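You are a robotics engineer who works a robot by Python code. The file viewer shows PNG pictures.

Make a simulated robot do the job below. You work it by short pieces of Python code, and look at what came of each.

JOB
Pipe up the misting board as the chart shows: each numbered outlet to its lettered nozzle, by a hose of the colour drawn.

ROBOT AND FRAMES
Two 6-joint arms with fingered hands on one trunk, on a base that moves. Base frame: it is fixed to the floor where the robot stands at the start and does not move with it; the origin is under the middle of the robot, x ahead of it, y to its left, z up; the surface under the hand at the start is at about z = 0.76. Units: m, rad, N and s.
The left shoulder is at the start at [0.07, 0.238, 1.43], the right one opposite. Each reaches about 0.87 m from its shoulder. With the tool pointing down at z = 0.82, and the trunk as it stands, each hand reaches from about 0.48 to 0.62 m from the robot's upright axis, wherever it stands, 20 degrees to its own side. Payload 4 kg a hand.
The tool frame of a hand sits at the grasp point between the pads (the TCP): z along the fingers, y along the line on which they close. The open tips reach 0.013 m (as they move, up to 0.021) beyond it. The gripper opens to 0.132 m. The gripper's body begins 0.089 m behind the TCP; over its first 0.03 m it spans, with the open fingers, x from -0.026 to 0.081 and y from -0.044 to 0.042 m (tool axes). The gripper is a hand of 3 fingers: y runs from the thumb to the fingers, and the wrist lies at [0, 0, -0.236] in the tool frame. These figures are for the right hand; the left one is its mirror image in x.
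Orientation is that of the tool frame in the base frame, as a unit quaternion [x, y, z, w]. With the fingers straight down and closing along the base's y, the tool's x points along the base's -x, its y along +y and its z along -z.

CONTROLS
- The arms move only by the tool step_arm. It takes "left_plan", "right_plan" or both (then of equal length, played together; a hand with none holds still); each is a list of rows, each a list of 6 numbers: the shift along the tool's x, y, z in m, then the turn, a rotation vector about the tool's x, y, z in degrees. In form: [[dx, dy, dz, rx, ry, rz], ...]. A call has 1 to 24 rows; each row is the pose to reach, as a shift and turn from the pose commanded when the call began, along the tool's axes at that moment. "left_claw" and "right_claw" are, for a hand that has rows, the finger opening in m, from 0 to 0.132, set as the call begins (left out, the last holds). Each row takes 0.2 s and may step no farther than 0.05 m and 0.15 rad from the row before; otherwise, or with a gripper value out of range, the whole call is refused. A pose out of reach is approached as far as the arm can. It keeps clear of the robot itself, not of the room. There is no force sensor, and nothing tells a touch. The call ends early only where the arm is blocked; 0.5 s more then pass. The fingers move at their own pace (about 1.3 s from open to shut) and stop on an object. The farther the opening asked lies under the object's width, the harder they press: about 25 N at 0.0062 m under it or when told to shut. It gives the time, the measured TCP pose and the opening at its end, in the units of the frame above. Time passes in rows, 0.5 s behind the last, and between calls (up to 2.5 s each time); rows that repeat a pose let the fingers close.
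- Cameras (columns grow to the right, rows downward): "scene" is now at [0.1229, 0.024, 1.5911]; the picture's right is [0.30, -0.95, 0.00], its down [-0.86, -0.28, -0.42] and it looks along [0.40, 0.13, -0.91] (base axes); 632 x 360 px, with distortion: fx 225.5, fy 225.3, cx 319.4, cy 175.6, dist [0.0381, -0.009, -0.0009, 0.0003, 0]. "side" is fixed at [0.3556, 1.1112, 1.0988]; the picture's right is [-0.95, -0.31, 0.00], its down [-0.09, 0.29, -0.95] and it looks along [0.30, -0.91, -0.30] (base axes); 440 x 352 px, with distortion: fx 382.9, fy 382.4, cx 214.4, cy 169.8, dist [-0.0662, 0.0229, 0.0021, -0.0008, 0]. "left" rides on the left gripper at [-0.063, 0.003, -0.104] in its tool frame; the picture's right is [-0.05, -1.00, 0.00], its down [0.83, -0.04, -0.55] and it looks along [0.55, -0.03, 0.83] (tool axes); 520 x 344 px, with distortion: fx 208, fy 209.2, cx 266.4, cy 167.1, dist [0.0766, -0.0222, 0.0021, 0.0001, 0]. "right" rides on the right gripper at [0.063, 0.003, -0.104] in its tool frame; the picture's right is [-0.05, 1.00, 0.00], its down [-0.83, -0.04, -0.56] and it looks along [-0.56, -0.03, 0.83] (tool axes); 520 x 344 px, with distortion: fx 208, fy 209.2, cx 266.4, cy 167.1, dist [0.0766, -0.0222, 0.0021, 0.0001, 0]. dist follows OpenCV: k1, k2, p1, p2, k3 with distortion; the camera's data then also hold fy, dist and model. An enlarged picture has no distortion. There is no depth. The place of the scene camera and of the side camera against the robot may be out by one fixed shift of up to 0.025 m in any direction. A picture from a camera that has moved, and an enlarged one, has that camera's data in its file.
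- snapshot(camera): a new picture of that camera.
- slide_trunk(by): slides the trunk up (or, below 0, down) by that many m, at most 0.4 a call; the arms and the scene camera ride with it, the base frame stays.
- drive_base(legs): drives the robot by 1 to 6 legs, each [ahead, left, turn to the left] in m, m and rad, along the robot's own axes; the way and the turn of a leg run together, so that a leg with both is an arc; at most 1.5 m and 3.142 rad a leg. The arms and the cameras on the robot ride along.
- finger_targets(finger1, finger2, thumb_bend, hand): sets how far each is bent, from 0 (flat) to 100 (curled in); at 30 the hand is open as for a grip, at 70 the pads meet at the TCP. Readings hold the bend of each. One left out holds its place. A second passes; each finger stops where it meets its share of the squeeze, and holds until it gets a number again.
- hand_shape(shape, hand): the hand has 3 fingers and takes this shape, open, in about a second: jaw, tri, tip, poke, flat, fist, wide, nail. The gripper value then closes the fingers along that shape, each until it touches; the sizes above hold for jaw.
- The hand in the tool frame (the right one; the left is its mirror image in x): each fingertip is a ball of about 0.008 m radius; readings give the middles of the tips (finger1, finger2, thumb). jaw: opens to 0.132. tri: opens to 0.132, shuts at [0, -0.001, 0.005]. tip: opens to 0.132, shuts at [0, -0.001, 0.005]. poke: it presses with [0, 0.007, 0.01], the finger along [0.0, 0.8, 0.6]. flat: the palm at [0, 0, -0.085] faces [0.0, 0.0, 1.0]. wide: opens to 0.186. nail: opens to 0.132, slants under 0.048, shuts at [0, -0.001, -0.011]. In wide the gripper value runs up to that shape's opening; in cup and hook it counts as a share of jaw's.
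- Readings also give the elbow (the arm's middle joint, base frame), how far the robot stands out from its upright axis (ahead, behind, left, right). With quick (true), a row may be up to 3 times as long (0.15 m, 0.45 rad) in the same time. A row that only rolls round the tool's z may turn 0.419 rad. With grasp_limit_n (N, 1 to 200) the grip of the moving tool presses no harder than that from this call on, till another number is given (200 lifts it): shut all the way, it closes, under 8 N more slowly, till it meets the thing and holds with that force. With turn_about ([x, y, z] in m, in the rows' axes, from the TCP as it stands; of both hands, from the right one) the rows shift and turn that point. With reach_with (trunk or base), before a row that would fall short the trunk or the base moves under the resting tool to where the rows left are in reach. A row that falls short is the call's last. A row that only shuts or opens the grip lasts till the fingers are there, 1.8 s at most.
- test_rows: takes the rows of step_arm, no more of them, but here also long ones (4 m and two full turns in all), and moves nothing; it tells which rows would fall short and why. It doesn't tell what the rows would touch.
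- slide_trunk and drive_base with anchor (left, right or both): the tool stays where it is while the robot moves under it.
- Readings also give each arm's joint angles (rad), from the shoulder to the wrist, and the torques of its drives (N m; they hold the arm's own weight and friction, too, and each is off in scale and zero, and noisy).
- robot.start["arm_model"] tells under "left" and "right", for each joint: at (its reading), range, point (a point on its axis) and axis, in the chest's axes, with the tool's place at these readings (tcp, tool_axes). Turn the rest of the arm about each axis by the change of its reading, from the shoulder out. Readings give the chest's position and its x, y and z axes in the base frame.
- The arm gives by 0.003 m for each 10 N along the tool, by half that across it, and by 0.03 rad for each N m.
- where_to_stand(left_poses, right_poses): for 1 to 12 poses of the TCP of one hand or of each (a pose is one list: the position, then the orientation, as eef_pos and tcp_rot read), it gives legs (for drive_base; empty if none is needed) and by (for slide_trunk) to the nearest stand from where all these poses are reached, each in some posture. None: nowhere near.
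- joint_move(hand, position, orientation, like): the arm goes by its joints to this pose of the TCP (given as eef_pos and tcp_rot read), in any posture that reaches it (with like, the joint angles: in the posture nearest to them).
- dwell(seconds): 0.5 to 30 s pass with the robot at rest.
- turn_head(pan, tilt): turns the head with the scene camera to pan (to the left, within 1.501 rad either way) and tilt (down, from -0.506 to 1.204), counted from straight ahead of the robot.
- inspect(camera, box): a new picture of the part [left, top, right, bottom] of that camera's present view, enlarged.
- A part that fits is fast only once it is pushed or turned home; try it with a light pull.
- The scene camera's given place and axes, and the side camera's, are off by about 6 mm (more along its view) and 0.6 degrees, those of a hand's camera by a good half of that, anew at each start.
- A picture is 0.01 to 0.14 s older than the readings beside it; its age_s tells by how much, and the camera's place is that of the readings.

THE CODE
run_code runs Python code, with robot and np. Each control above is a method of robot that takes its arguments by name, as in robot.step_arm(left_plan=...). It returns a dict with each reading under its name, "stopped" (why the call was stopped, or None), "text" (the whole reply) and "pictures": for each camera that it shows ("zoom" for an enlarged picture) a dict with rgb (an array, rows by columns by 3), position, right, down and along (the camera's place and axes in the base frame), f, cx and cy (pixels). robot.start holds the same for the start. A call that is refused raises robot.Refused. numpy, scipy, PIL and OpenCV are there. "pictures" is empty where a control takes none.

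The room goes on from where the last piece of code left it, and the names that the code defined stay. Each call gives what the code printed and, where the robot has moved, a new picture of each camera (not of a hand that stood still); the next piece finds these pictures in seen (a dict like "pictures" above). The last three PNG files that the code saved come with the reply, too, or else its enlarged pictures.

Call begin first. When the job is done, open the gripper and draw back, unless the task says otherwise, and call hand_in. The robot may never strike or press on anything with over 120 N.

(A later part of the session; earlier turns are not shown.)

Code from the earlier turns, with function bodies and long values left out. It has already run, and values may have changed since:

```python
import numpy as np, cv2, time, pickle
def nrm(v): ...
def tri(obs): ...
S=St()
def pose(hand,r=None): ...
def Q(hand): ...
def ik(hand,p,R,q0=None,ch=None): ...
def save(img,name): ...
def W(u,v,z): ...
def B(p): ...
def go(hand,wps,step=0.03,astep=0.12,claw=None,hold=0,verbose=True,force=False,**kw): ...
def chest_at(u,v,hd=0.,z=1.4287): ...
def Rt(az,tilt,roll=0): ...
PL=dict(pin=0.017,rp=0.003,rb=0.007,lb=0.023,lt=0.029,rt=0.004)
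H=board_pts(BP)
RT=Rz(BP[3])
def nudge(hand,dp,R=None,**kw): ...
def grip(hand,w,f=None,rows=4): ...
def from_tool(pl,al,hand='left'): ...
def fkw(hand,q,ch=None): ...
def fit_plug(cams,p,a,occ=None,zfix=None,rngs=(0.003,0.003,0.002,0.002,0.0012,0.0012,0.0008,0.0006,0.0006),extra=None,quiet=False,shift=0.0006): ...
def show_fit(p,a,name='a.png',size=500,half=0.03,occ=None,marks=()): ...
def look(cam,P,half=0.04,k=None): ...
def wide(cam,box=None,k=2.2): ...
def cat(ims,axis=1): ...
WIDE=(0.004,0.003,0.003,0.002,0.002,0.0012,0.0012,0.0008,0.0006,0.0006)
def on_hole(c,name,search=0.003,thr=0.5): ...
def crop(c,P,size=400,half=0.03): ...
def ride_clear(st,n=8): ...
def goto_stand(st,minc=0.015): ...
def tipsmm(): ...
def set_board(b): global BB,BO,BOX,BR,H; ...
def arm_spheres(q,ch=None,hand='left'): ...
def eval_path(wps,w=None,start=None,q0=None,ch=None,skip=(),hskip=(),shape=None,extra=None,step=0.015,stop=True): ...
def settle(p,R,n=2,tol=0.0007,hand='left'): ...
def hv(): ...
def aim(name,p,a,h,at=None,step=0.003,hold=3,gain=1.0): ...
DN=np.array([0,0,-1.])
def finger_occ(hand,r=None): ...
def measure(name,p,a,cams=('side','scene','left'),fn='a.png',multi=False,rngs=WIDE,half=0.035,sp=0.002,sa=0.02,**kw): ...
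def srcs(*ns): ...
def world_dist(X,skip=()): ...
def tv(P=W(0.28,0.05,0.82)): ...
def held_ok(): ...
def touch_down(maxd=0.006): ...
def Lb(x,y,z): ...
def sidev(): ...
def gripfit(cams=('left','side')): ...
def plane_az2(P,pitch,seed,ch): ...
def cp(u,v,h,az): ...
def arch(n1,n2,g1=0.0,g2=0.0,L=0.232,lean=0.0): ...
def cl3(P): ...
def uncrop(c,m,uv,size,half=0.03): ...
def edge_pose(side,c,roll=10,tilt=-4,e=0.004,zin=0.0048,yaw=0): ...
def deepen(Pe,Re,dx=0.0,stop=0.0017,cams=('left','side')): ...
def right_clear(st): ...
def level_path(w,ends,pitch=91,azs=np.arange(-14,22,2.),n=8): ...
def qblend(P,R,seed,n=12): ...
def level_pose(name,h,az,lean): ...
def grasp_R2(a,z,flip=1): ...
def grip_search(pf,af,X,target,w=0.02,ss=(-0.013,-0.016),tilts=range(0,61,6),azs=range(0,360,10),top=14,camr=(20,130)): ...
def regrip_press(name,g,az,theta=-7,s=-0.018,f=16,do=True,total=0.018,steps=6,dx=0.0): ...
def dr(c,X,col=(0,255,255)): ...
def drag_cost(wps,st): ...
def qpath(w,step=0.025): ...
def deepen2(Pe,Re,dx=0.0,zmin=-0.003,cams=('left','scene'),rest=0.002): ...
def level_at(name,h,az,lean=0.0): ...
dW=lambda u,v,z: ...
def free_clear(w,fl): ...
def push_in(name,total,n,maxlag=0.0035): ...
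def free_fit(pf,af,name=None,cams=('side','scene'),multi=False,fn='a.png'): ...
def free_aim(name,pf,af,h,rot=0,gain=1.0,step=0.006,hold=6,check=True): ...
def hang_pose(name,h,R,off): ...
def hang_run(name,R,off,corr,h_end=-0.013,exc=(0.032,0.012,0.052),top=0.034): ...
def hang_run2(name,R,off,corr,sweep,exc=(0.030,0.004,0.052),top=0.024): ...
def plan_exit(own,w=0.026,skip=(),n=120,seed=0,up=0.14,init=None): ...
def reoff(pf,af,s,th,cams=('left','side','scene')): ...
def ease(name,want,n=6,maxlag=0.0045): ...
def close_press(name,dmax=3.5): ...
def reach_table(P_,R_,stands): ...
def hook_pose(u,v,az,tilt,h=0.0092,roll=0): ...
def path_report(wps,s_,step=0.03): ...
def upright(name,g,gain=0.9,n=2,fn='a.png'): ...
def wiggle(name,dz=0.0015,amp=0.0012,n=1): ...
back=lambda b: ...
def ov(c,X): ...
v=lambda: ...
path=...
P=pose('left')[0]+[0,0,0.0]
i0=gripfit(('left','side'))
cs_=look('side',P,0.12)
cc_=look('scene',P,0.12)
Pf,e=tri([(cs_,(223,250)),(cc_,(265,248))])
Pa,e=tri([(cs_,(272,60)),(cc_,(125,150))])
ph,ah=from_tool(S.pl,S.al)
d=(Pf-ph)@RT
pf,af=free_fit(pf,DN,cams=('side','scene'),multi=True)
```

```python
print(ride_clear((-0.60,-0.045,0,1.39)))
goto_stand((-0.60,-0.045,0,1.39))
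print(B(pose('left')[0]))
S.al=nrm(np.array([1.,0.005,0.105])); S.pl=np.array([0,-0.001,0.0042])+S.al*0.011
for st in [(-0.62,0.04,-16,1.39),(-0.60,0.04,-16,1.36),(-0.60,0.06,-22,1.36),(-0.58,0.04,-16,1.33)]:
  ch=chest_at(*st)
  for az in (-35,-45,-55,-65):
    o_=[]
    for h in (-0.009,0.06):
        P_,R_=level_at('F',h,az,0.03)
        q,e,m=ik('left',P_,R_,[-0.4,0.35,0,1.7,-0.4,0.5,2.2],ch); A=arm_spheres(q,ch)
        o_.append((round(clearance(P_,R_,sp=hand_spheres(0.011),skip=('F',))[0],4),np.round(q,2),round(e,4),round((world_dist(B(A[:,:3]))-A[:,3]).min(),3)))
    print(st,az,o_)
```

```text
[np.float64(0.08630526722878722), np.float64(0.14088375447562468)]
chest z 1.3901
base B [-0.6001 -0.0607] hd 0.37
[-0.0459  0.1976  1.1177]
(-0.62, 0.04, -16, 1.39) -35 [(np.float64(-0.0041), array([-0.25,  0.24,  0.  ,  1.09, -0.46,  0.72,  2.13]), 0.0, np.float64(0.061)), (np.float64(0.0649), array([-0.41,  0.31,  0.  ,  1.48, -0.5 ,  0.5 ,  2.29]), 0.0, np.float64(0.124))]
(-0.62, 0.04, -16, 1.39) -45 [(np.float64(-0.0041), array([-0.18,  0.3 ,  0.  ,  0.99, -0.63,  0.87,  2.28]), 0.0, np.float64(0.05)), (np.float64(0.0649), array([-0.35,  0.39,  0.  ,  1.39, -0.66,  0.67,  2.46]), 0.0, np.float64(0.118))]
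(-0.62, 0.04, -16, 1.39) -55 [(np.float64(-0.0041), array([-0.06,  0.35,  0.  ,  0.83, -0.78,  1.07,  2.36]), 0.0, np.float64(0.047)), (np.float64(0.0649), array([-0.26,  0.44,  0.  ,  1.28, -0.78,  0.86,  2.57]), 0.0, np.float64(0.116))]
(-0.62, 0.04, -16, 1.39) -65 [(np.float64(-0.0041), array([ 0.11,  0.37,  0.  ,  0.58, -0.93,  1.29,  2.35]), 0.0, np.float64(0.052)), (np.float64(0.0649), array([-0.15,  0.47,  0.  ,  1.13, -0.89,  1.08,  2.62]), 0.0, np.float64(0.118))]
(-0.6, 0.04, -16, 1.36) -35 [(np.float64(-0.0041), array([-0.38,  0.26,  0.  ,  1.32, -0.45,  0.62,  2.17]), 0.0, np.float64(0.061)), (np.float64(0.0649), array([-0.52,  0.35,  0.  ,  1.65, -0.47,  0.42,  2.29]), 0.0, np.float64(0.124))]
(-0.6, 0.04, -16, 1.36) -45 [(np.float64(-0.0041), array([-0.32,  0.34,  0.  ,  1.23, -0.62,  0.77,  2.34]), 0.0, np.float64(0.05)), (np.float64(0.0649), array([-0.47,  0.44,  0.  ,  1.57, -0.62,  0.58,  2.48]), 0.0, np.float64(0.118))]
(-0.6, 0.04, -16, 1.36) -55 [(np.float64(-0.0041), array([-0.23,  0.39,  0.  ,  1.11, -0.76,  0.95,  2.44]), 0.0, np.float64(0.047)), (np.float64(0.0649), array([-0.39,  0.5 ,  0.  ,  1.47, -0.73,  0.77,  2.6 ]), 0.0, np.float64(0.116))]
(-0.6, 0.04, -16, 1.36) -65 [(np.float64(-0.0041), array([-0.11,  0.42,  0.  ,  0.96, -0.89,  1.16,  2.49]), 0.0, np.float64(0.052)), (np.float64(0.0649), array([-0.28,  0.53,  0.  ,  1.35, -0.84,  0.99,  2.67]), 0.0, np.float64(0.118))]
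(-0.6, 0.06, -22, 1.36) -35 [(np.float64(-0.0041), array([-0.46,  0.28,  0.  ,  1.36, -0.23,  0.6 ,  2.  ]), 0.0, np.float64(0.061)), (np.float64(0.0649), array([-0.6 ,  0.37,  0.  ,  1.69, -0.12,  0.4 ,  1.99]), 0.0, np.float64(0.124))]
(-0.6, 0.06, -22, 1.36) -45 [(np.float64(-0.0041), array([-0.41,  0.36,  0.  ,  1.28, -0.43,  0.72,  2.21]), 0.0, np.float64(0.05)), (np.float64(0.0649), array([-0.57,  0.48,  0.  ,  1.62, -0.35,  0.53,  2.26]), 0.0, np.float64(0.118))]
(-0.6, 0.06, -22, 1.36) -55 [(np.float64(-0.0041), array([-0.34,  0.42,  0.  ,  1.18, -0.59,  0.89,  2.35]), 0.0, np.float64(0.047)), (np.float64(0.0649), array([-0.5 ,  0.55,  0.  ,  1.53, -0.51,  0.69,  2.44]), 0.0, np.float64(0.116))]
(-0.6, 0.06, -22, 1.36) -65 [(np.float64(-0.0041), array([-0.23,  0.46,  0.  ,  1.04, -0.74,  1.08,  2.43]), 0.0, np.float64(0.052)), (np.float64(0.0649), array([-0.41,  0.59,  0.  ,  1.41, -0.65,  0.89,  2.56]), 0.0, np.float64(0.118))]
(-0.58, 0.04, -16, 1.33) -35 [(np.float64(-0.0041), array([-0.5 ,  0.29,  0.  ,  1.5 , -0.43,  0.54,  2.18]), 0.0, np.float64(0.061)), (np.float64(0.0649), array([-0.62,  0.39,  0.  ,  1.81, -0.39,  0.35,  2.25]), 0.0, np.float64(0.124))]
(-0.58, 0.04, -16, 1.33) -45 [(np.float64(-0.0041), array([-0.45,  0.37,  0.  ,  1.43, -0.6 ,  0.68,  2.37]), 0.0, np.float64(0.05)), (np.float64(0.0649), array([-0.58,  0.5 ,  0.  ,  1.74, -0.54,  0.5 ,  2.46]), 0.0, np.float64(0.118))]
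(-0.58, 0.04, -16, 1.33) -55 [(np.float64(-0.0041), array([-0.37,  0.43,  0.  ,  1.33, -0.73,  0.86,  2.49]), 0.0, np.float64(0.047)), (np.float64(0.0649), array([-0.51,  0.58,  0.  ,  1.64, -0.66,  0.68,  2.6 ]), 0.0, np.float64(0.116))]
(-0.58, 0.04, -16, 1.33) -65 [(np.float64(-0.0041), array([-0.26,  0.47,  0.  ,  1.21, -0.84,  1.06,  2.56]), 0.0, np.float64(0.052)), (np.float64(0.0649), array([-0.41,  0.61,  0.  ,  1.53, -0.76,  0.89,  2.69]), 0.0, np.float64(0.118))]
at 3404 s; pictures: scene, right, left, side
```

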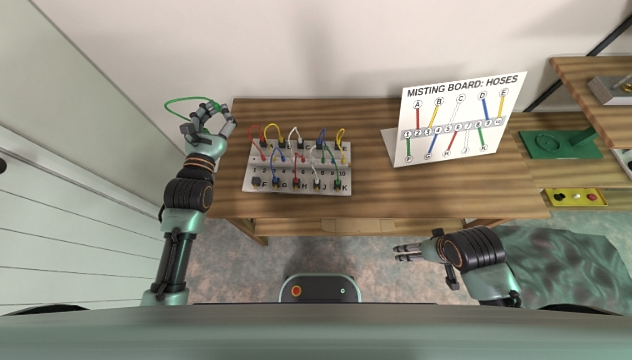

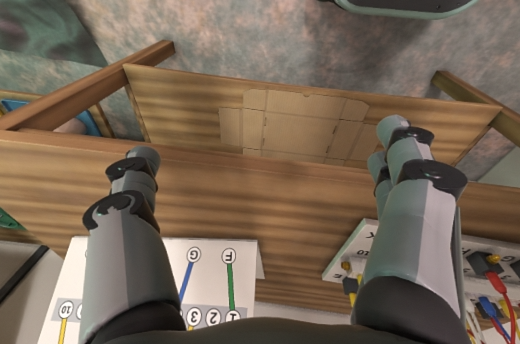

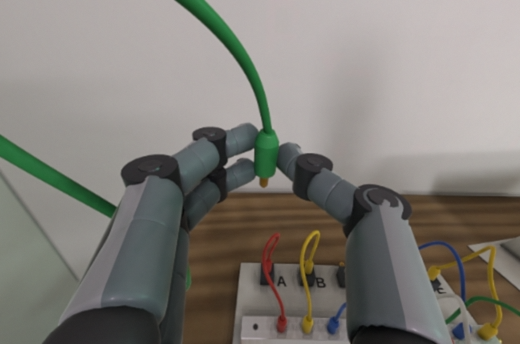

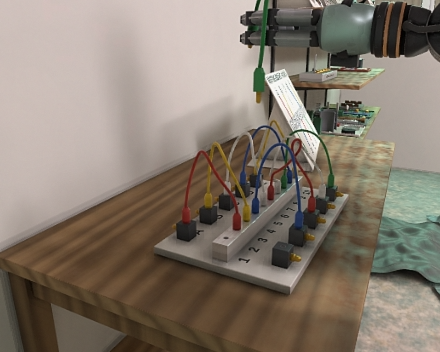

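```python
goto_stand((-0.62,0.04,-16,1.39))
P_,R_=level_at('F',0.17,-58,0.03)
path=qblend(P_+dW(-0.01,0.02,0),R_,[-0.4,0.5,0,1.6,-0.7,0.7,2.6])
r=eval_path(path,w=0.011); print(r['c'],r['hc'],r['qc'],np.round(r['q'],2))
for p_,R2 in path: print(np.round(B(p_),3),'z',np.round(R2[:,2]@RT,2),'x',np.round(R2[:,0]@RT,2))
```

```text
base B [-0.6179  0.0455] hd -16.36
q [-0.3   0.16  0.    2.07  0.   -0.18  1.72] -> [-0.48  0.76  0.    1.7  -0.56  0.66  2.69] 0.0
0.1727032174250499 0.10857921816541712 1.109179770185145 [-0.48  0.76  0.    1.7  -0.56  0.66  2.69]
[-0.016  0.139  1.111] z [ 0.94 -0.34  0.04] x [ 0.04 -0.   -1.  ]
[-0.019  0.146  1.104] z [ 0.93 -0.37  0.06] x [ 0.06  0.   -1.  ]
[-0.022  0.151  1.097] z [ 0.91 -0.4   0.07] x [ 0.08  0.   -1.  ]
[-0.026  0.156  1.09 ] z [ 0.89 -0.45  0.08] x [ 0.1   0.01 -1.  ]
[-0.032  0.16   1.082] z [ 0.87 -0.49  0.08] x [ 0.1   0.01 -0.99]
[-0.039  0.164  1.073] z [ 0.84 -0.54  0.08] x [ 0.1   0.01 -0.99]
[-0.047  0.168  1.064] z [ 0.8  -0.6   0.06] x [ 0.1   0.02 -1.  ]
[-0.056  0.172  1.053] z [ 0.76 -0.65  0.04] x [ 0.08  0.03 -1.  ]
[-0.067  0.177  1.041] z [ 0.71 -0.71  0.01] x [ 0.05  0.04 -1.  ]
[-0.079  0.183  1.029] z [ 0.65 -0.76 -0.03] x [ 0.02  0.06 -1.  ]
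[-0.092  0.19   1.015] z [ 0.59 -0.8  -0.08] x [-0.02  0.08 -1.  ]
[-0.106  0.2    1.002] z [ 0.52 -0.84 -0.13] x [-0.07  0.11 -0.99]
at 3407 s; pictures: scene, right, left, side
```

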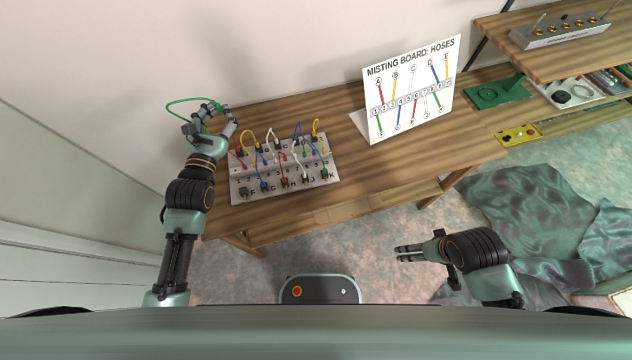

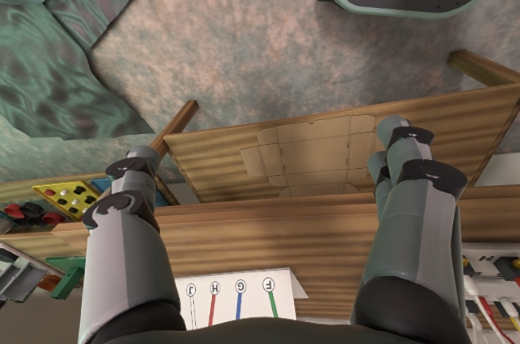

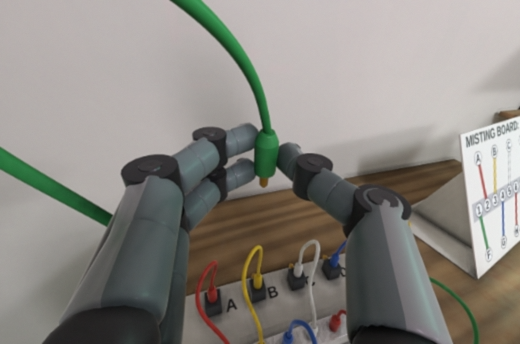

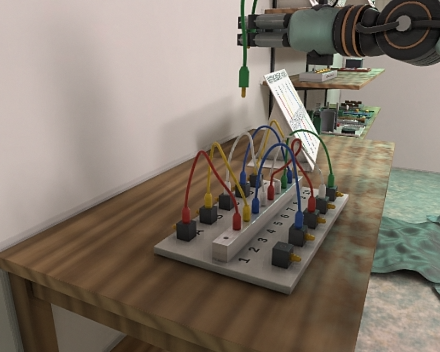

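```python
go('left',path,step=0.025,astep=0.1,hold=3)
P=pose('left')[0]+dW(0.02,0.02,-0.02)
cs_=look('side',P,0.11); cc_=look('scene',P,0.11)
save(cat([hv(),cc_['rgb'],cs_['rgb']]),'a.png')
```

```text
left B [-0.1061  0.1983  1.0012] err mm [-0.1 -1.3 -0.5] deg [ 0.22 -0.1  -0.26] w 0.0107 q [-0.48  0.77  0.    1.71 -0.56  0.65  2.69]
at 3411 s; pictures: scene, left, side, a.png
```

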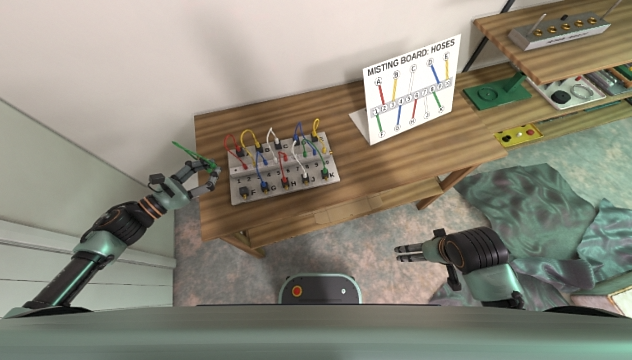

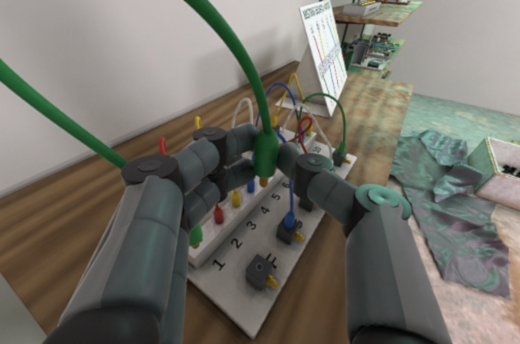

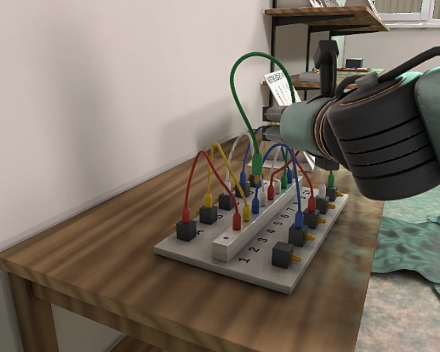

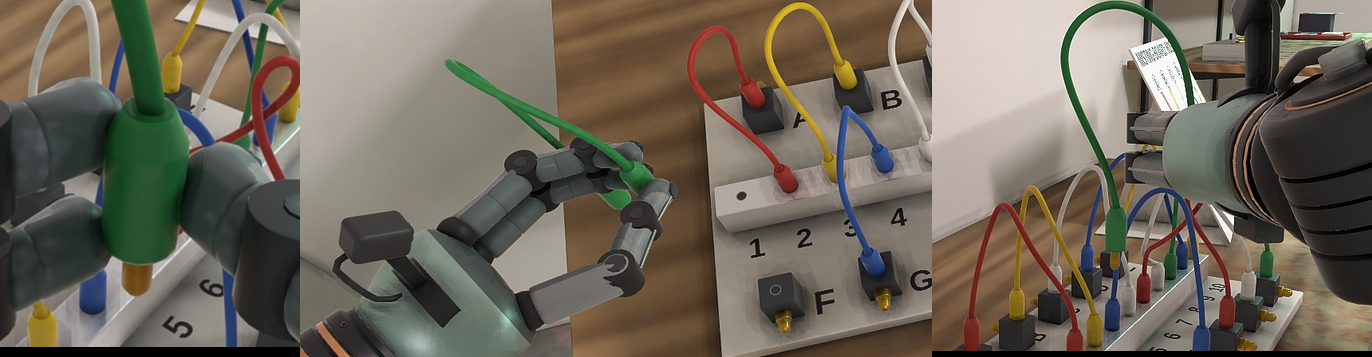

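```python
Pf,e=tri([(cs_,(182,252)),(cc_,(323,203))]); print(B(Pf),e)
Pa,e=tri([(cs_,(178,6)),(cc_,(160,68))]); print(B(Pa),e)
pf,af=free_fit(Pf,DN,cams=('side','scene'),multi=True)
ph,ah=from_tool(S.pl,S.al); d=(pf-ph)@RT; print(B(ph),ah@RT,d,np.degrees(np.arctan2(d[1],d[0])), 'lands at',B(H['F'])[:2]+d[:2])
print([np.round(B(Lb(u,0.205,0.7755)),4) for u in(-0.119,-0.05,0,0.119)],[ (np.round(B(BO+BR@c),3),h) for c,h in BOX[:3]])
```

```text
[-0.0703  0.2322  0.9315] [0.0019, 0.0019]
[-0.0686  0.2508  1.0859] [0.0004, 0.0004]
t 3410.9 free tip [-0.0699  0.234   0.9216] axis [ 0.008  0.008 -1.   ] free-held [ 35.   39.3 -54. ] [(59, 70), (10, 27)] 
[-0.1049  0.1946  0.9896] [-0.0128  0.0301 -0.9995] [ 0.035   0.0393 -0.054 ] 48.327501296120694 lands at [-0.0601  0.2155]
[array([-0.1236,  0.2306,  0.7755]), array([-0.0546,  0.2274,  0.7755]), array([-0.0047,  0.2251,  0.7755]), array([0.1142, 0.2196, 0.7755])] [(array([-0.014,  0.02 ,  0.768]), (0.119, 0.208, 0.008)), (array([-0.014,  0.02 ,  0.79 ]), (0.013, 0.191, 0.0162)), (array([-0.023, -0.177,  0.791]), (0.007, 0.008, 0.007))]
at 3411 s; pictures: a.png
```

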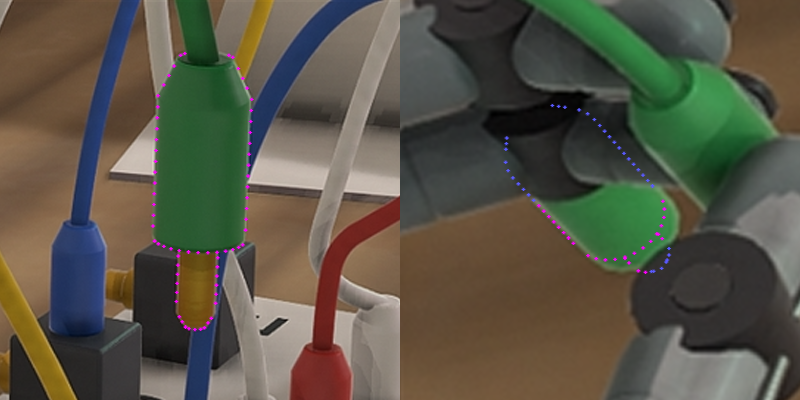

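```python
P1,R1=level_at('F',0.10,-58,0.05); P2,R2=level_at('F',0.036,-62,0.10); P2=P2+dW(0.004,-0.008,0)
wps=[(P1,R1),(P2,R2)]
r=eval_path(wps,w=0.011); print(r['c'],r['hc'],r['qc'],np.round(r['q'],2))
go('left',wps,step=0.012,astep=0.05,hold=3)
ph,ah=from_tool(S.pl,S.al)
pf,af=free_fit(ph+dW(0.04,0.035,-0.054),DN,cams=('side','scene','left'),multi=True)
```

```text
0.04103461085528913 0.04637440783838982 0 [-0.13  0.43  0.    1.13 -0.96  0.98  2.63]
left B [-0.0881  0.1685  0.8663] err mm [ 2.9 -1.5 -1.5] deg [-0.1   0.02  0.34] w 0.0107 q [-0.14  0.42  0.    1.13 -0.96  0.98  2.64]
t 3414.4 free tip [-0.048   0.1973  0.7863] axis [-0.095  0.121 -0.988] free-held [ 40.9  30.2 -54.4] [(7, 70), (12, 17), (4, 20)]
at 3415 s; pictures: scene, left, side, a.png
```

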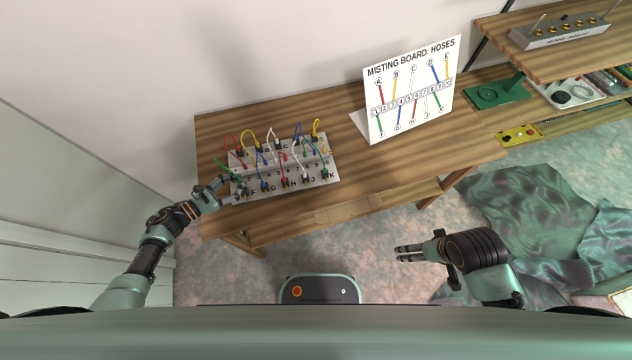

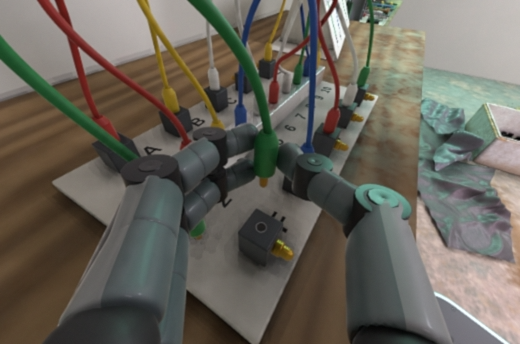

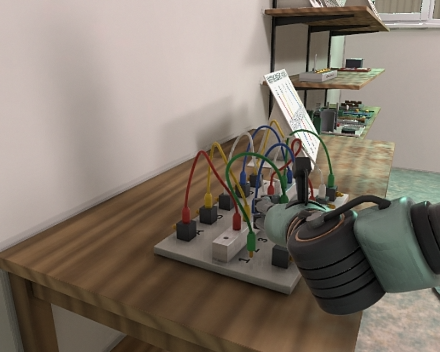

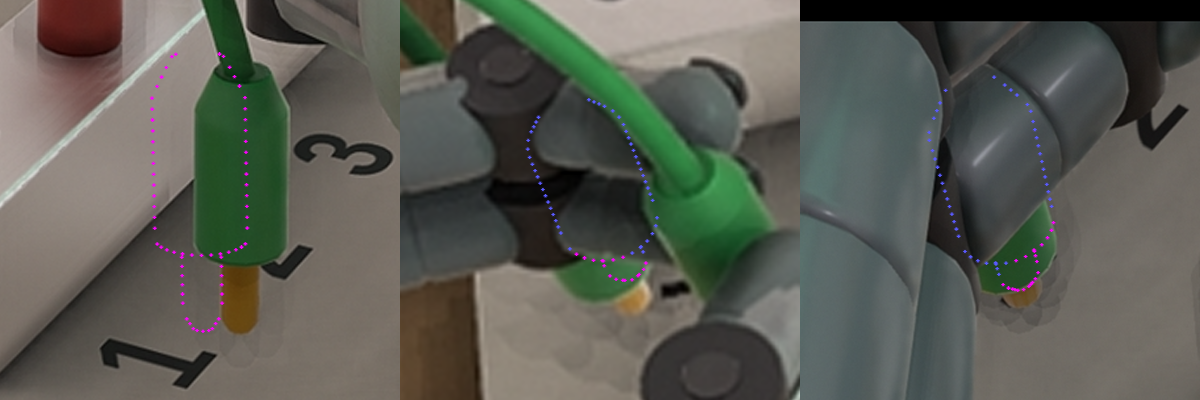

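```python
nudge('left',[0,0,-0.014],step=0.004,hold=2,verbose=False)
P3,R3=level_at('F',0.010,-62,0.03)
go('left',(P3,R3),step=0.003,astep=0.03,hold=3); settle(P3,R3,n=1)
p,a=from_tool(S.pl,S.al)
p,a,e=measure('F',p,a,cams=('scene','left'))
save(look('side',W(-0.06,0.19,0.81),0.06)['rgb'],'b.png')
```

```text
left B [-0.0943  0.1792  0.8404] err mm [ 1.5 -0.5 -1.3] deg [-0.12 -0.15  0.08] w 0.0107 q [-0.03  0.39  0.    0.85 -0.87  1.14  2.44]
tip-hole mm [ 0.34  0.87 11.56] axis [0.01  0.006] vs hand [-0.8  1.5  0.5] [(23, 36), (35, 52)] [1, 1]
at 3419 s; pictures: scene, left, side, a.png, b.png
```

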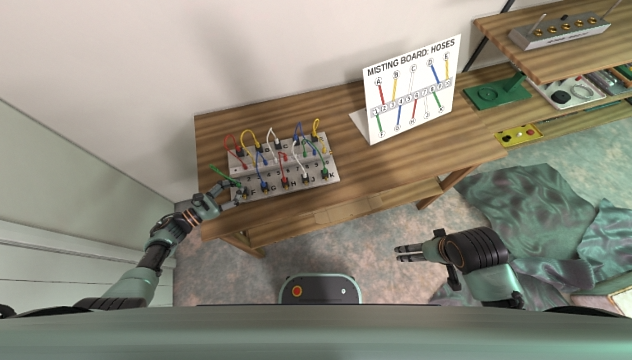

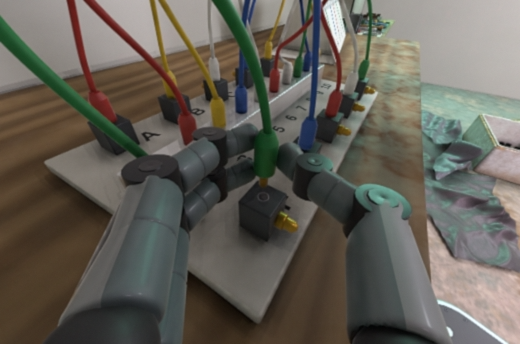

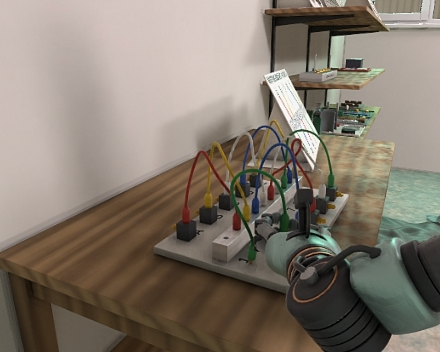

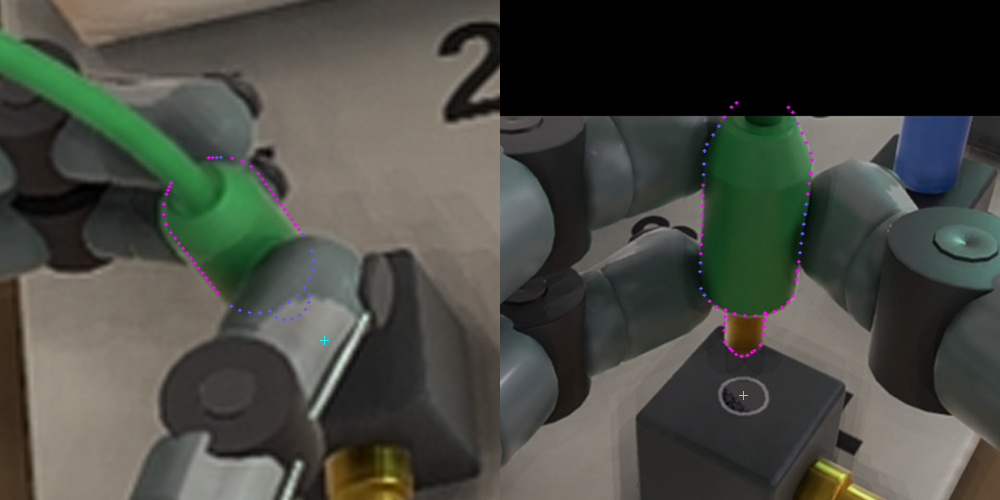

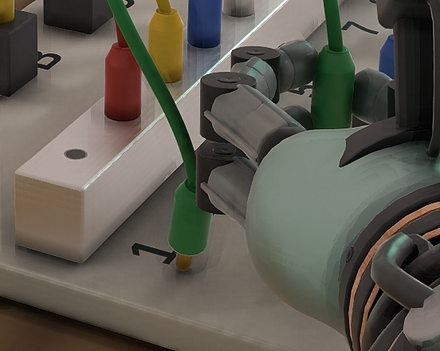

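```python
def measure2(name,p,a,holes=('left',),plain=('side','scene'),fn='a.png'):
    oc=finger_occ('left'); cs=[];ns=[]; p_,a_=from_tool(S.pl,S.al)
    for k in holes:
        c,n=on_hole(look(k,(p+H[name])/2+[0,0,0.006],0.04),name); cs.append(c); ns.append(n)
    for k in plain: cs.append(look(k,p+[0,0,0.005],0.035))
    ex=lambda P,A: np.r_[(P-p_)/0.002,(A-a_)/0.02]*1.5
    p,a=fit_plug(cs,p,a,occ=oc,rngs=WIDE[2:],shift=0.0004,extra=ex,quiet=True)
    e=p+a*PL['pin']-H[name]
    print('tip-hole mm',np.round(e@RT*1000,2),'axis',np.round(a@RT,3)[:2],'vs hand',np.round((p-p_)@RT*1000,1),S.inl,ns)
    if fn: show_fit(p,a,fn,occ=oc,marks=[H[name]],half=0.03)
    return p,a,e
p,a=aim('F',p,a,0.003)
p,a,e=measure2('F',p,a)
```

```text
tip-hole mm [ 0.04 -0.81  1.61] axis [-0.001  0.032] vs hand [ 0.3 -0.3 -0.8] [(39, 49), (19, 22), (25, 40)] [1]
at 3421 s; pictures: scene, left, side, a.png
```

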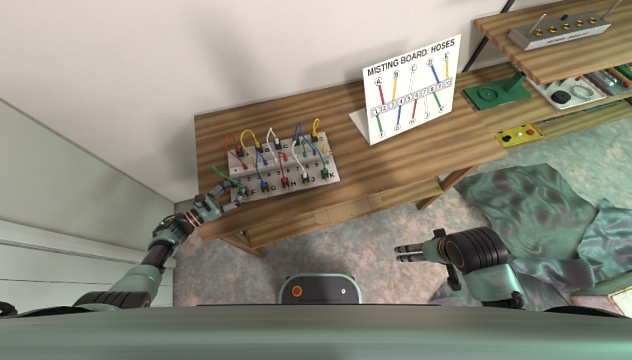

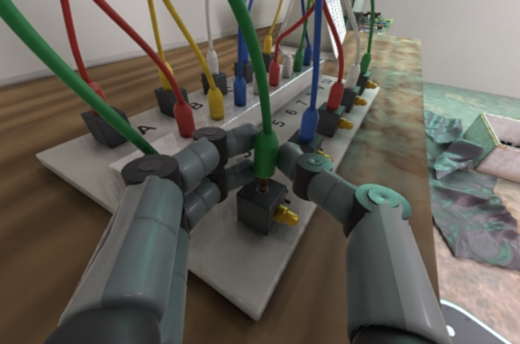

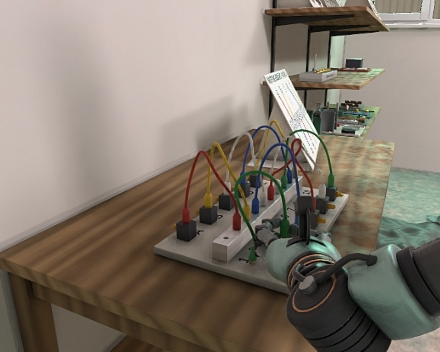

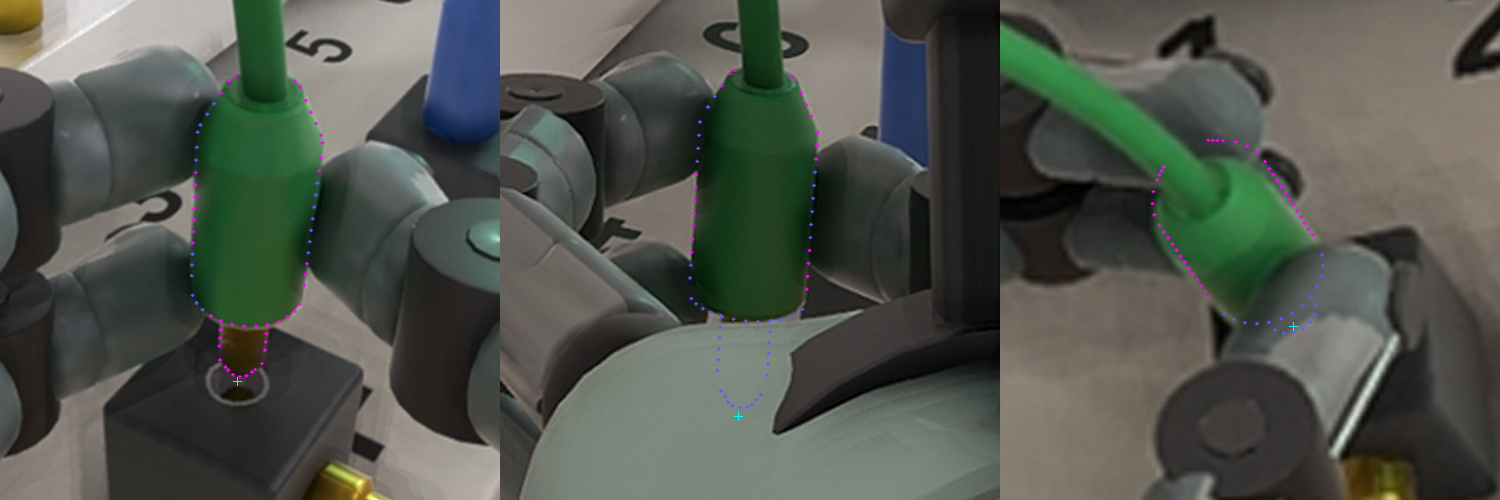

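```python
nudge('left',dW(0.0003,0.0008,0),step=0.001,hold=2,verbose=False)
P=H['F']+[0,0,0.008]; i0=crop(look('left',P,0.025),P,260,0.022)
ims=push_in('F',0.0075,5); save(cat([i0]+ims),'a.png')
```

```text
down 0.5 lag 1.0 [[-12.4, 11.4, 4.9], [12.4, 11.7, 5.0], [0.0, -14.4, 3.7]]
down 3.2 lag -0.2 [[-12.4, 11.4, 4.9], [12.4, 11.7, 5.0], [0.0, -14.4, 3.7]]
down 4.1 lag 0.4 [[-12.4, 11.4, 4.9], [12.4, 11.7, 5.0], [0.0, -14.4, 3.7]]
down 4.4 lag 1.6 [[-12.0, 8.3, 4.0], [11.9, 9.1, 5.1], [-0.8, -11.1, 3.3]]
down 6.1 lag 1.4 [[-11.9, 2.5, 6.4], [12.0, 2.8, 6.5], [-0.3, -5.2, 4.7]]
at 3427 s; pictures: scene, left, side, a.png
```

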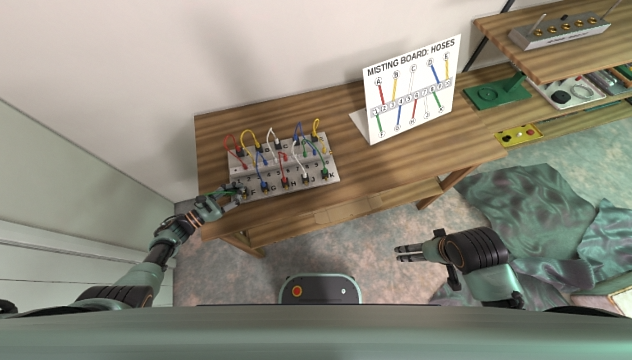

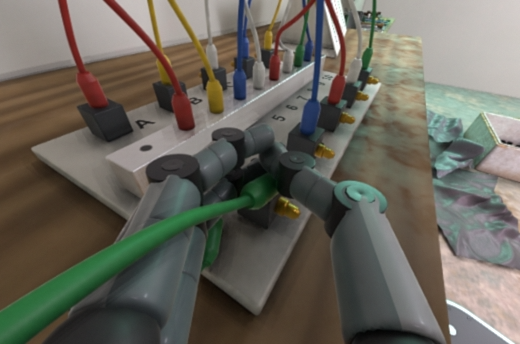

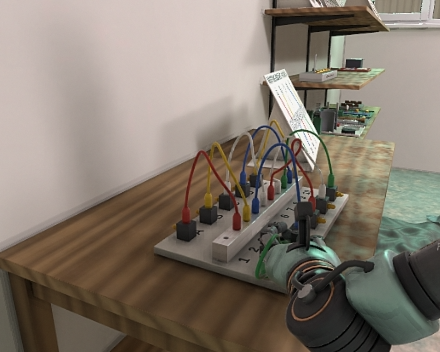

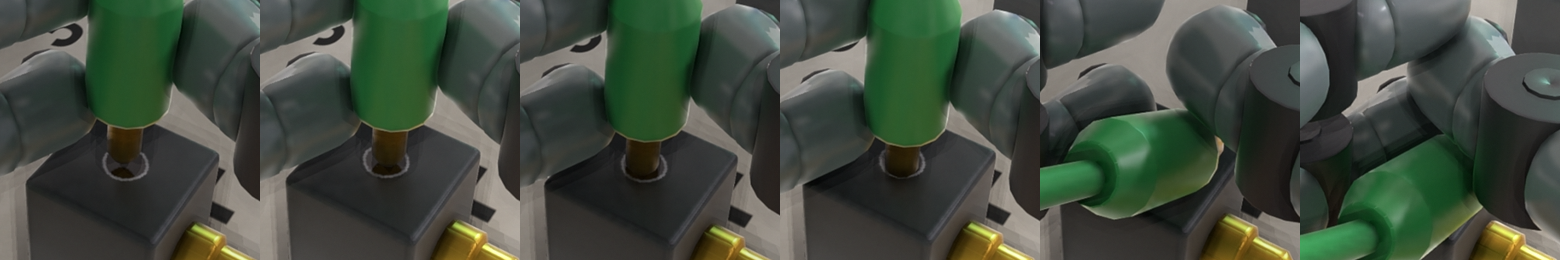

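```python
P=H['F']+dW(-0.01,0.03,0.01)
cs_=look('side',P,0.07); cc_=look('scene',P,0.07); cl_=wide('left',k=1.5)
save(cat([cc_['rgb'],cs_['rgb']]),'a.png'); save(cl_['rgb'],'b.png'); print(B(pose('left')[0]),tipsmm(),S.r['left_width'],(pose('left')[0]-S.cmd['left'][0])@RT*1000)
```

```text
[-0.0957  0.1791  0.8262] [[-11.9, 2.5, 6.4], [12.0, 2.8, 6.5], [-0.3, -5.2, 4.7]] 0.0001 [ 1.3108 -0.9277 -0.4172]
at 3432 s; pictures: a.png, b.png
```

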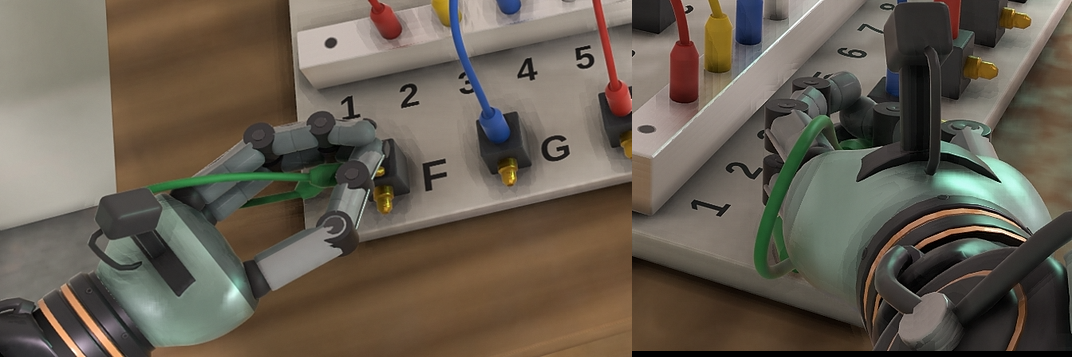

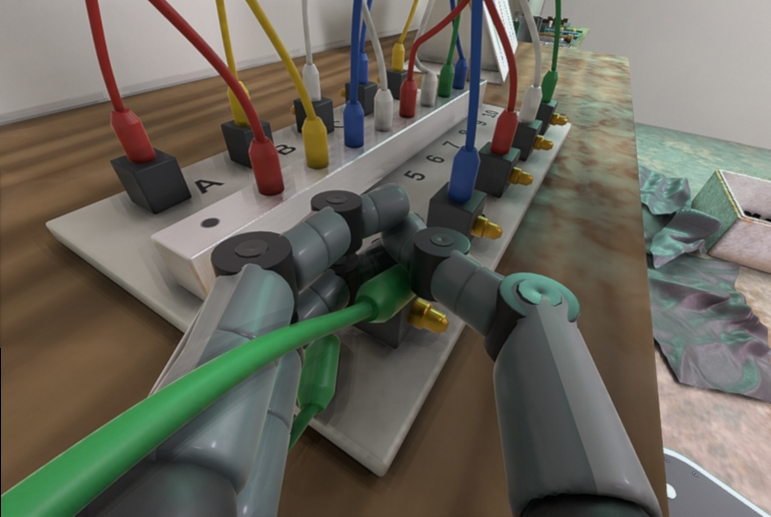

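```python
nudge('left',[0,0,0.005],step=0.003,hold=1,verbose=False)
grip('left',0.03,rows=5)
nudge('left',dW(0.002,0.004,0.012),step=0.004,hold=2,verbose=False)
def views(P,half=0.08):
    global cs_,cc_,cl_
    cs_=look('side',P,half); cc_=look('scene',P,half); cl_=wide('left',k=1.05)
    save(cat([cc_['rgb'],cs_['rgb'],cl_['rgb']]),'a.png')
views(H['F']+dW(-0.01,0.04,0.01))
```

```text
grip 0.029 [61.0, 61.0, 61.0] [[-11.8, 23.5, 4.5], [12.8, 22.8, 5.5], [-0.1, -23.7, 4.2]]
at 3439 s; pictures: scene, left, side, a.png
```

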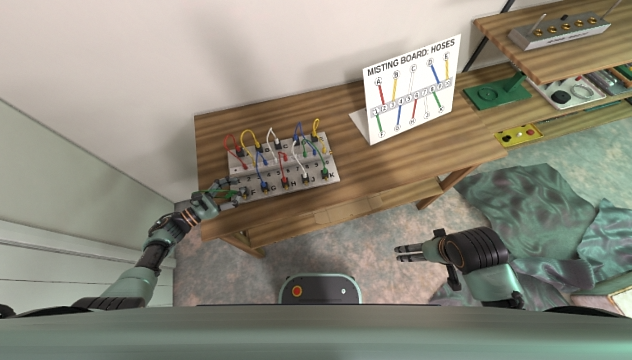

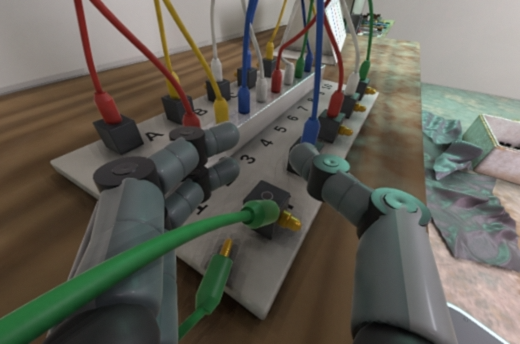

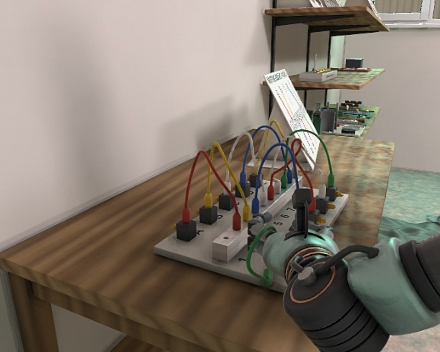

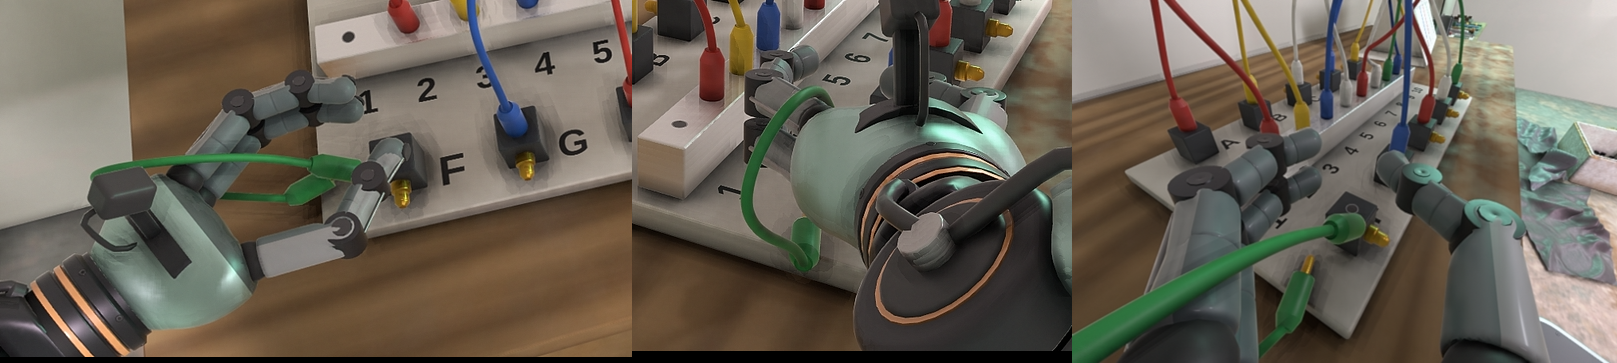

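```python
q0=ik('left',*S.cmd['left'],Q('left'),None)[0]; print(np.round(q0,2))
def f1base(p_,R_): return B(p_+R_@np.array([-0.012,0.04,-0.07]))
Pc=W(-0.05,0.245,0.835); best=None
for az in np.arange(-30,12,2.):
    for pt in np.arange(50,80,2.):
        q,e,m=ik('left',Pc,Rt(az,pt),[-0.3,0.35,0,1.6,0,0.05,1.8],None)
        c=abs(q[4])*0.3+abs(q[5])+e*100
        if best is None or c<best[0]: best=(c,az,pt,q)
print(best)
qc=best[3]; qe,e,m=ik('left',W(-0.05,0.245,0.82),Rt(-20,25),[-0.1,0.35,0,1.7,0.3,-1.0,1.5],None); print(np.round(qe,2),e)
path=[fkw('left',q0+(qc-q0)*k/8,None) for k in range(1,9)]+[fkw('left',qc+(qe-qc)*k/8,None) for k in range(1,9)]
for p_,R_ in path: print(np.round(B(p_),3),'z',np.round(R_[:,2]@RT,2),'y',np.round(R_[:,1]@RT,2),np.round(f1base(p_,R_),3),round(clearance(p_,R_,sp=hand_spheres(0.03))[0],3))
r=eval_path(path,w=0.03); print(r['c'],r['hc'],r['qc'],f1base(*pose('left')))
```

```text
[-0.03  0.4   0.    0.85 -0.87  1.15  2.45]
(np.float64(0.059850693983670565), np.float64(-14.0), np.float64(64.0), array([-0.3242,  0.2927,  0.    ,  1.48  ,  0.0492, -0.0451,  1.8306]))
[-0.07  0.36  0.    1.55  0.39 -1.05  1.49] 1.5716796727404378e-10
[-0.069  0.19   0.852] z [ 0.59 -0.8  -0.12] y [0.8  0.59 0.05] [-0.078  0.268  0.874] 0.036
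[-0.048  0.2    0.859] z [ 0.7  -0.7  -0.11] y [0.71 0.7  0.09] [-0.069  0.275  0.883] 0.036
[-0.033  0.212  0.864] z [ 0.79 -0.6  -0.12] y [0.61 0.79 0.1 ] [-0.063  0.283  0.888] 0.042
[-0.024  0.224  0.865] z [ 0.86 -0.49 -0.14] y [0.51 0.85 0.1 ] [-0.062  0.291  0.891] 0.047
[-0.021  0.235  0.862] z [ 0.9  -0.4  -0.19] y [0.42 0.9  0.09] [-0.065  0.297  0.891] 0.046
[-0.024  0.244  0.855] z [ 0.91 -0.31 -0.26] y [0.34 0.94 0.07] [-0.072  0.301  0.888] 0.039
[-0.034  0.247  0.846] z [ 0.9  -0.25 -0.34] y [0.28 0.96 0.04] [-0.082  0.302  0.883] 0.033
[-0.05   0.245  0.835] z [ 0.87 -0.22 -0.44] y [ 0.24  0.97 -0.  ] [-0.096  0.298  0.876] 0.034
[-0.042  0.25   0.828] z [ 0.84 -0.19 -0.51] y [0.22 0.97 0.02] [-0.086  0.301  0.875] 0.025
[-0.036  0.254  0.822] z [ 0.8  -0.16 -0.58] y [0.22 0.98 0.03] [-0.077  0.302  0.874] 0.02
[-0.033  0.256  0.818] z [ 0.75 -0.14 -0.65] y [0.22 0.98 0.04] [-0.07   0.303  0.874] 0.018
[-0.033  0.256  0.814] z [ 0.69 -0.13 -0.71] y [0.23 0.97 0.04] [-0.064  0.302  0.874] 0.018
[-0.034  0.255  0.813] z [ 0.63 -0.13 -0.77] y [0.25 0.97 0.04] [-0.059  0.3    0.876] 0.018
[-0.038  0.253  0.813] z [ 0.56 -0.13 -0.82] y [0.27 0.96 0.03] [-0.056  0.297  0.879] 0.02
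[-0.043  0.249  0.816] z [ 0.48 -0.13 -0.87] y [0.3  0.95 0.02] [-0.054  0.293  0.883] 0.024
[-0.05   0.245  0.82 ] z [ 0.4  -0.14 -0.91] y [ 0.34  0.94 -0.  ] [-0.054  0.289  0.889] 0.03
0.017746609862426252 0.037938857971108124 1.104033670101558 [-0.0914  0.2617  0.8635]
at 3439 s; pictures: none, as the robot has not moved
```

```python
Pc=W(-0.06,0.222,0.838); best=None
for az in np.arange(-30,0,1.):
    for pt in np.arange(56,74,2.):
        q,e,m=ik('left',Pc,Rt(az,pt),[-0.3,0.35,0,1.6,0,0.05,1.8],None)
        c=abs(q[4])*0.3+abs(q[5])+e*100
        if best is None or c<best[0]: best=(c,az,pt,q)
print(best)
qc=best[3]; qe,e,m=ik('left',W(-0.052,0.222,0.828),Rt(-25,25),[-0.1,0.35,0,1.7,0.3,-1.0,1.5],None); print(np.round(qe,2),e)
path=[fkw('left',q0+(qc-q0)*k/8,None) for k in range(1,9)]+[fkw('left',qc+(qe-qc)*k/8,None) for k in range(1,9)]
for p_,R_ in path[1::2]: print(np.round(B(p_),3),'z',np.round(R_[:,2]@RT,2),np.round(f1base(p_,R_),3),round(clearance(p_,R_,sp=hand_spheres(0.03))[0],3))
r=eval_path(path,w=0.03); print(r['c'],r['hc'],r['qc'])
if r['c']>0.005 and r['hc']>0.005:
    go('left',path[:8],step=0.008,astep=0.06,hold=2)
    views(W(-0.08,0.24,0.82),0.09)
```

```text
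(np.float64(0.089758825684531), np.float64(-16.0), np.float64(68.0), array([-0.3363,  0.2411,  0.    ,  1.4622, -0.0979,  0.0604,  1.9126]))
[-0.06  0.32  0.    1.58  0.39 -1.09  1.4 ] 1.8989750109050324e-10
[-0.058  0.189  0.855] z [ 0.68 -0.73 -0.11] [-0.076  0.265  0.878] 0.034
[-0.039  0.203  0.859] z [ 0.83 -0.55 -0.14] [-0.074  0.272  0.884] 0.036
[-0.04   0.217  0.853] z [ 0.9  -0.37 -0.23] [-0.084  0.278  0.883] 0.037
[-0.06   0.222  0.838] z [ 0.89 -0.26 -0.37] [-0.107  0.277  0.875] 0.027
[-0.038  0.238  0.825] z [ 0.83 -0.17 -0.53] [-0.081  0.286  0.875] 0.018
[-0.031  0.242  0.818] z [ 0.72 -0.13 -0.68] [-0.064  0.287  0.877] 0.008
[-0.036  0.236  0.817] z [ 0.57 -0.14 -0.81] [-0.054  0.28   0.884] 0.015
[-0.052  0.222  0.828] z [ 0.38 -0.18 -0.91] [-0.052  0.266  0.897] 0.022
0.007866013407660834 0.03764581630591863 1.188977858726338
left B [-0.0601  0.2208  0.8379] err mm [-0.1 -1.2 -0.1] deg [-0.13 -0.15 -0.01] w 0.0292 q [-0.34  0.24  0.    1.46 -0.09  0.06  1.9 ]
at 3445 s; pictures: scene, left, side, a.png
```

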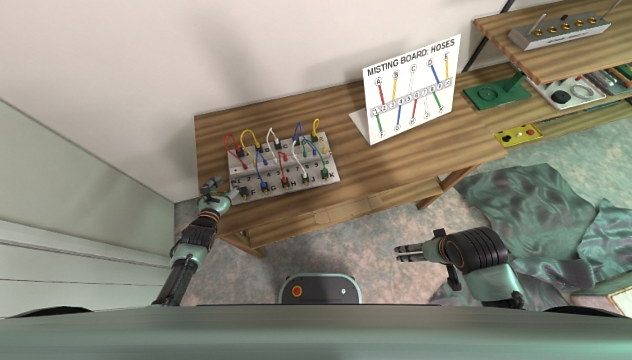

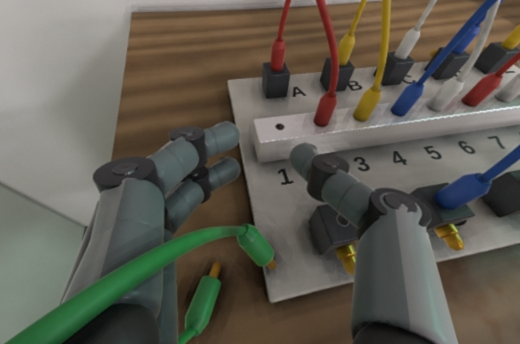

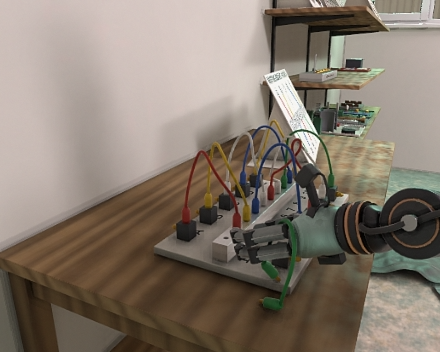

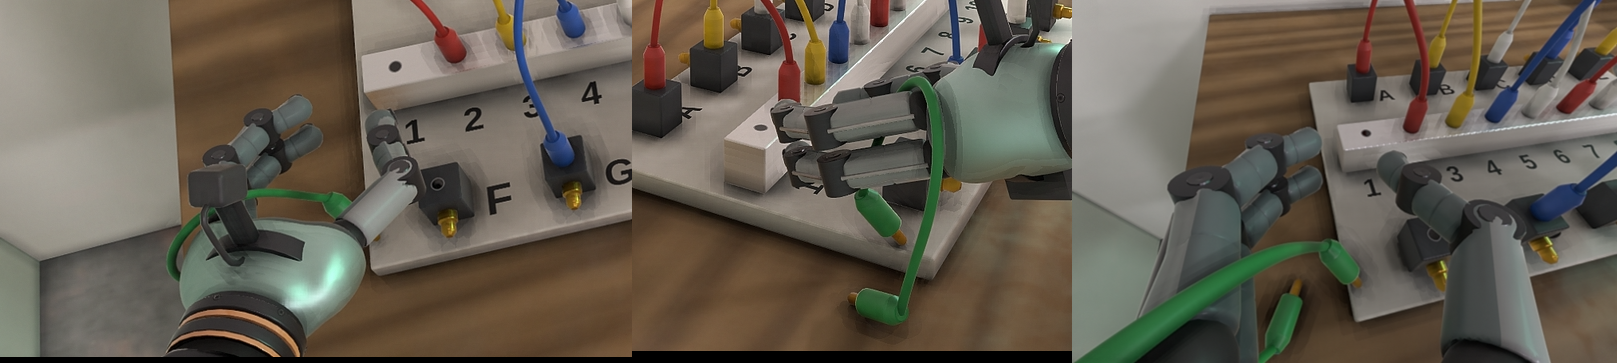

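```python
p2=[(p_+[0,0,0.004]+dW(0,-0.004,0),R_) for p_,R_ in path[8:]]
go('left',p2[:5],step=0.008,astep=0.05,hold=2)
views(W(-0.07,0.25,0.81),0.09)
```

```text
left B [-0.0314  0.2344  0.8195] err mm [ 0.7 -1.5 -0.8] deg [ 0.21 -0.05 -0.15] w 0.0292 q [-0.16  0.28  0.    1.56  0.19 -0.68  1.6 ]
at 3449 s; pictures: scene, left, side, a.png
```

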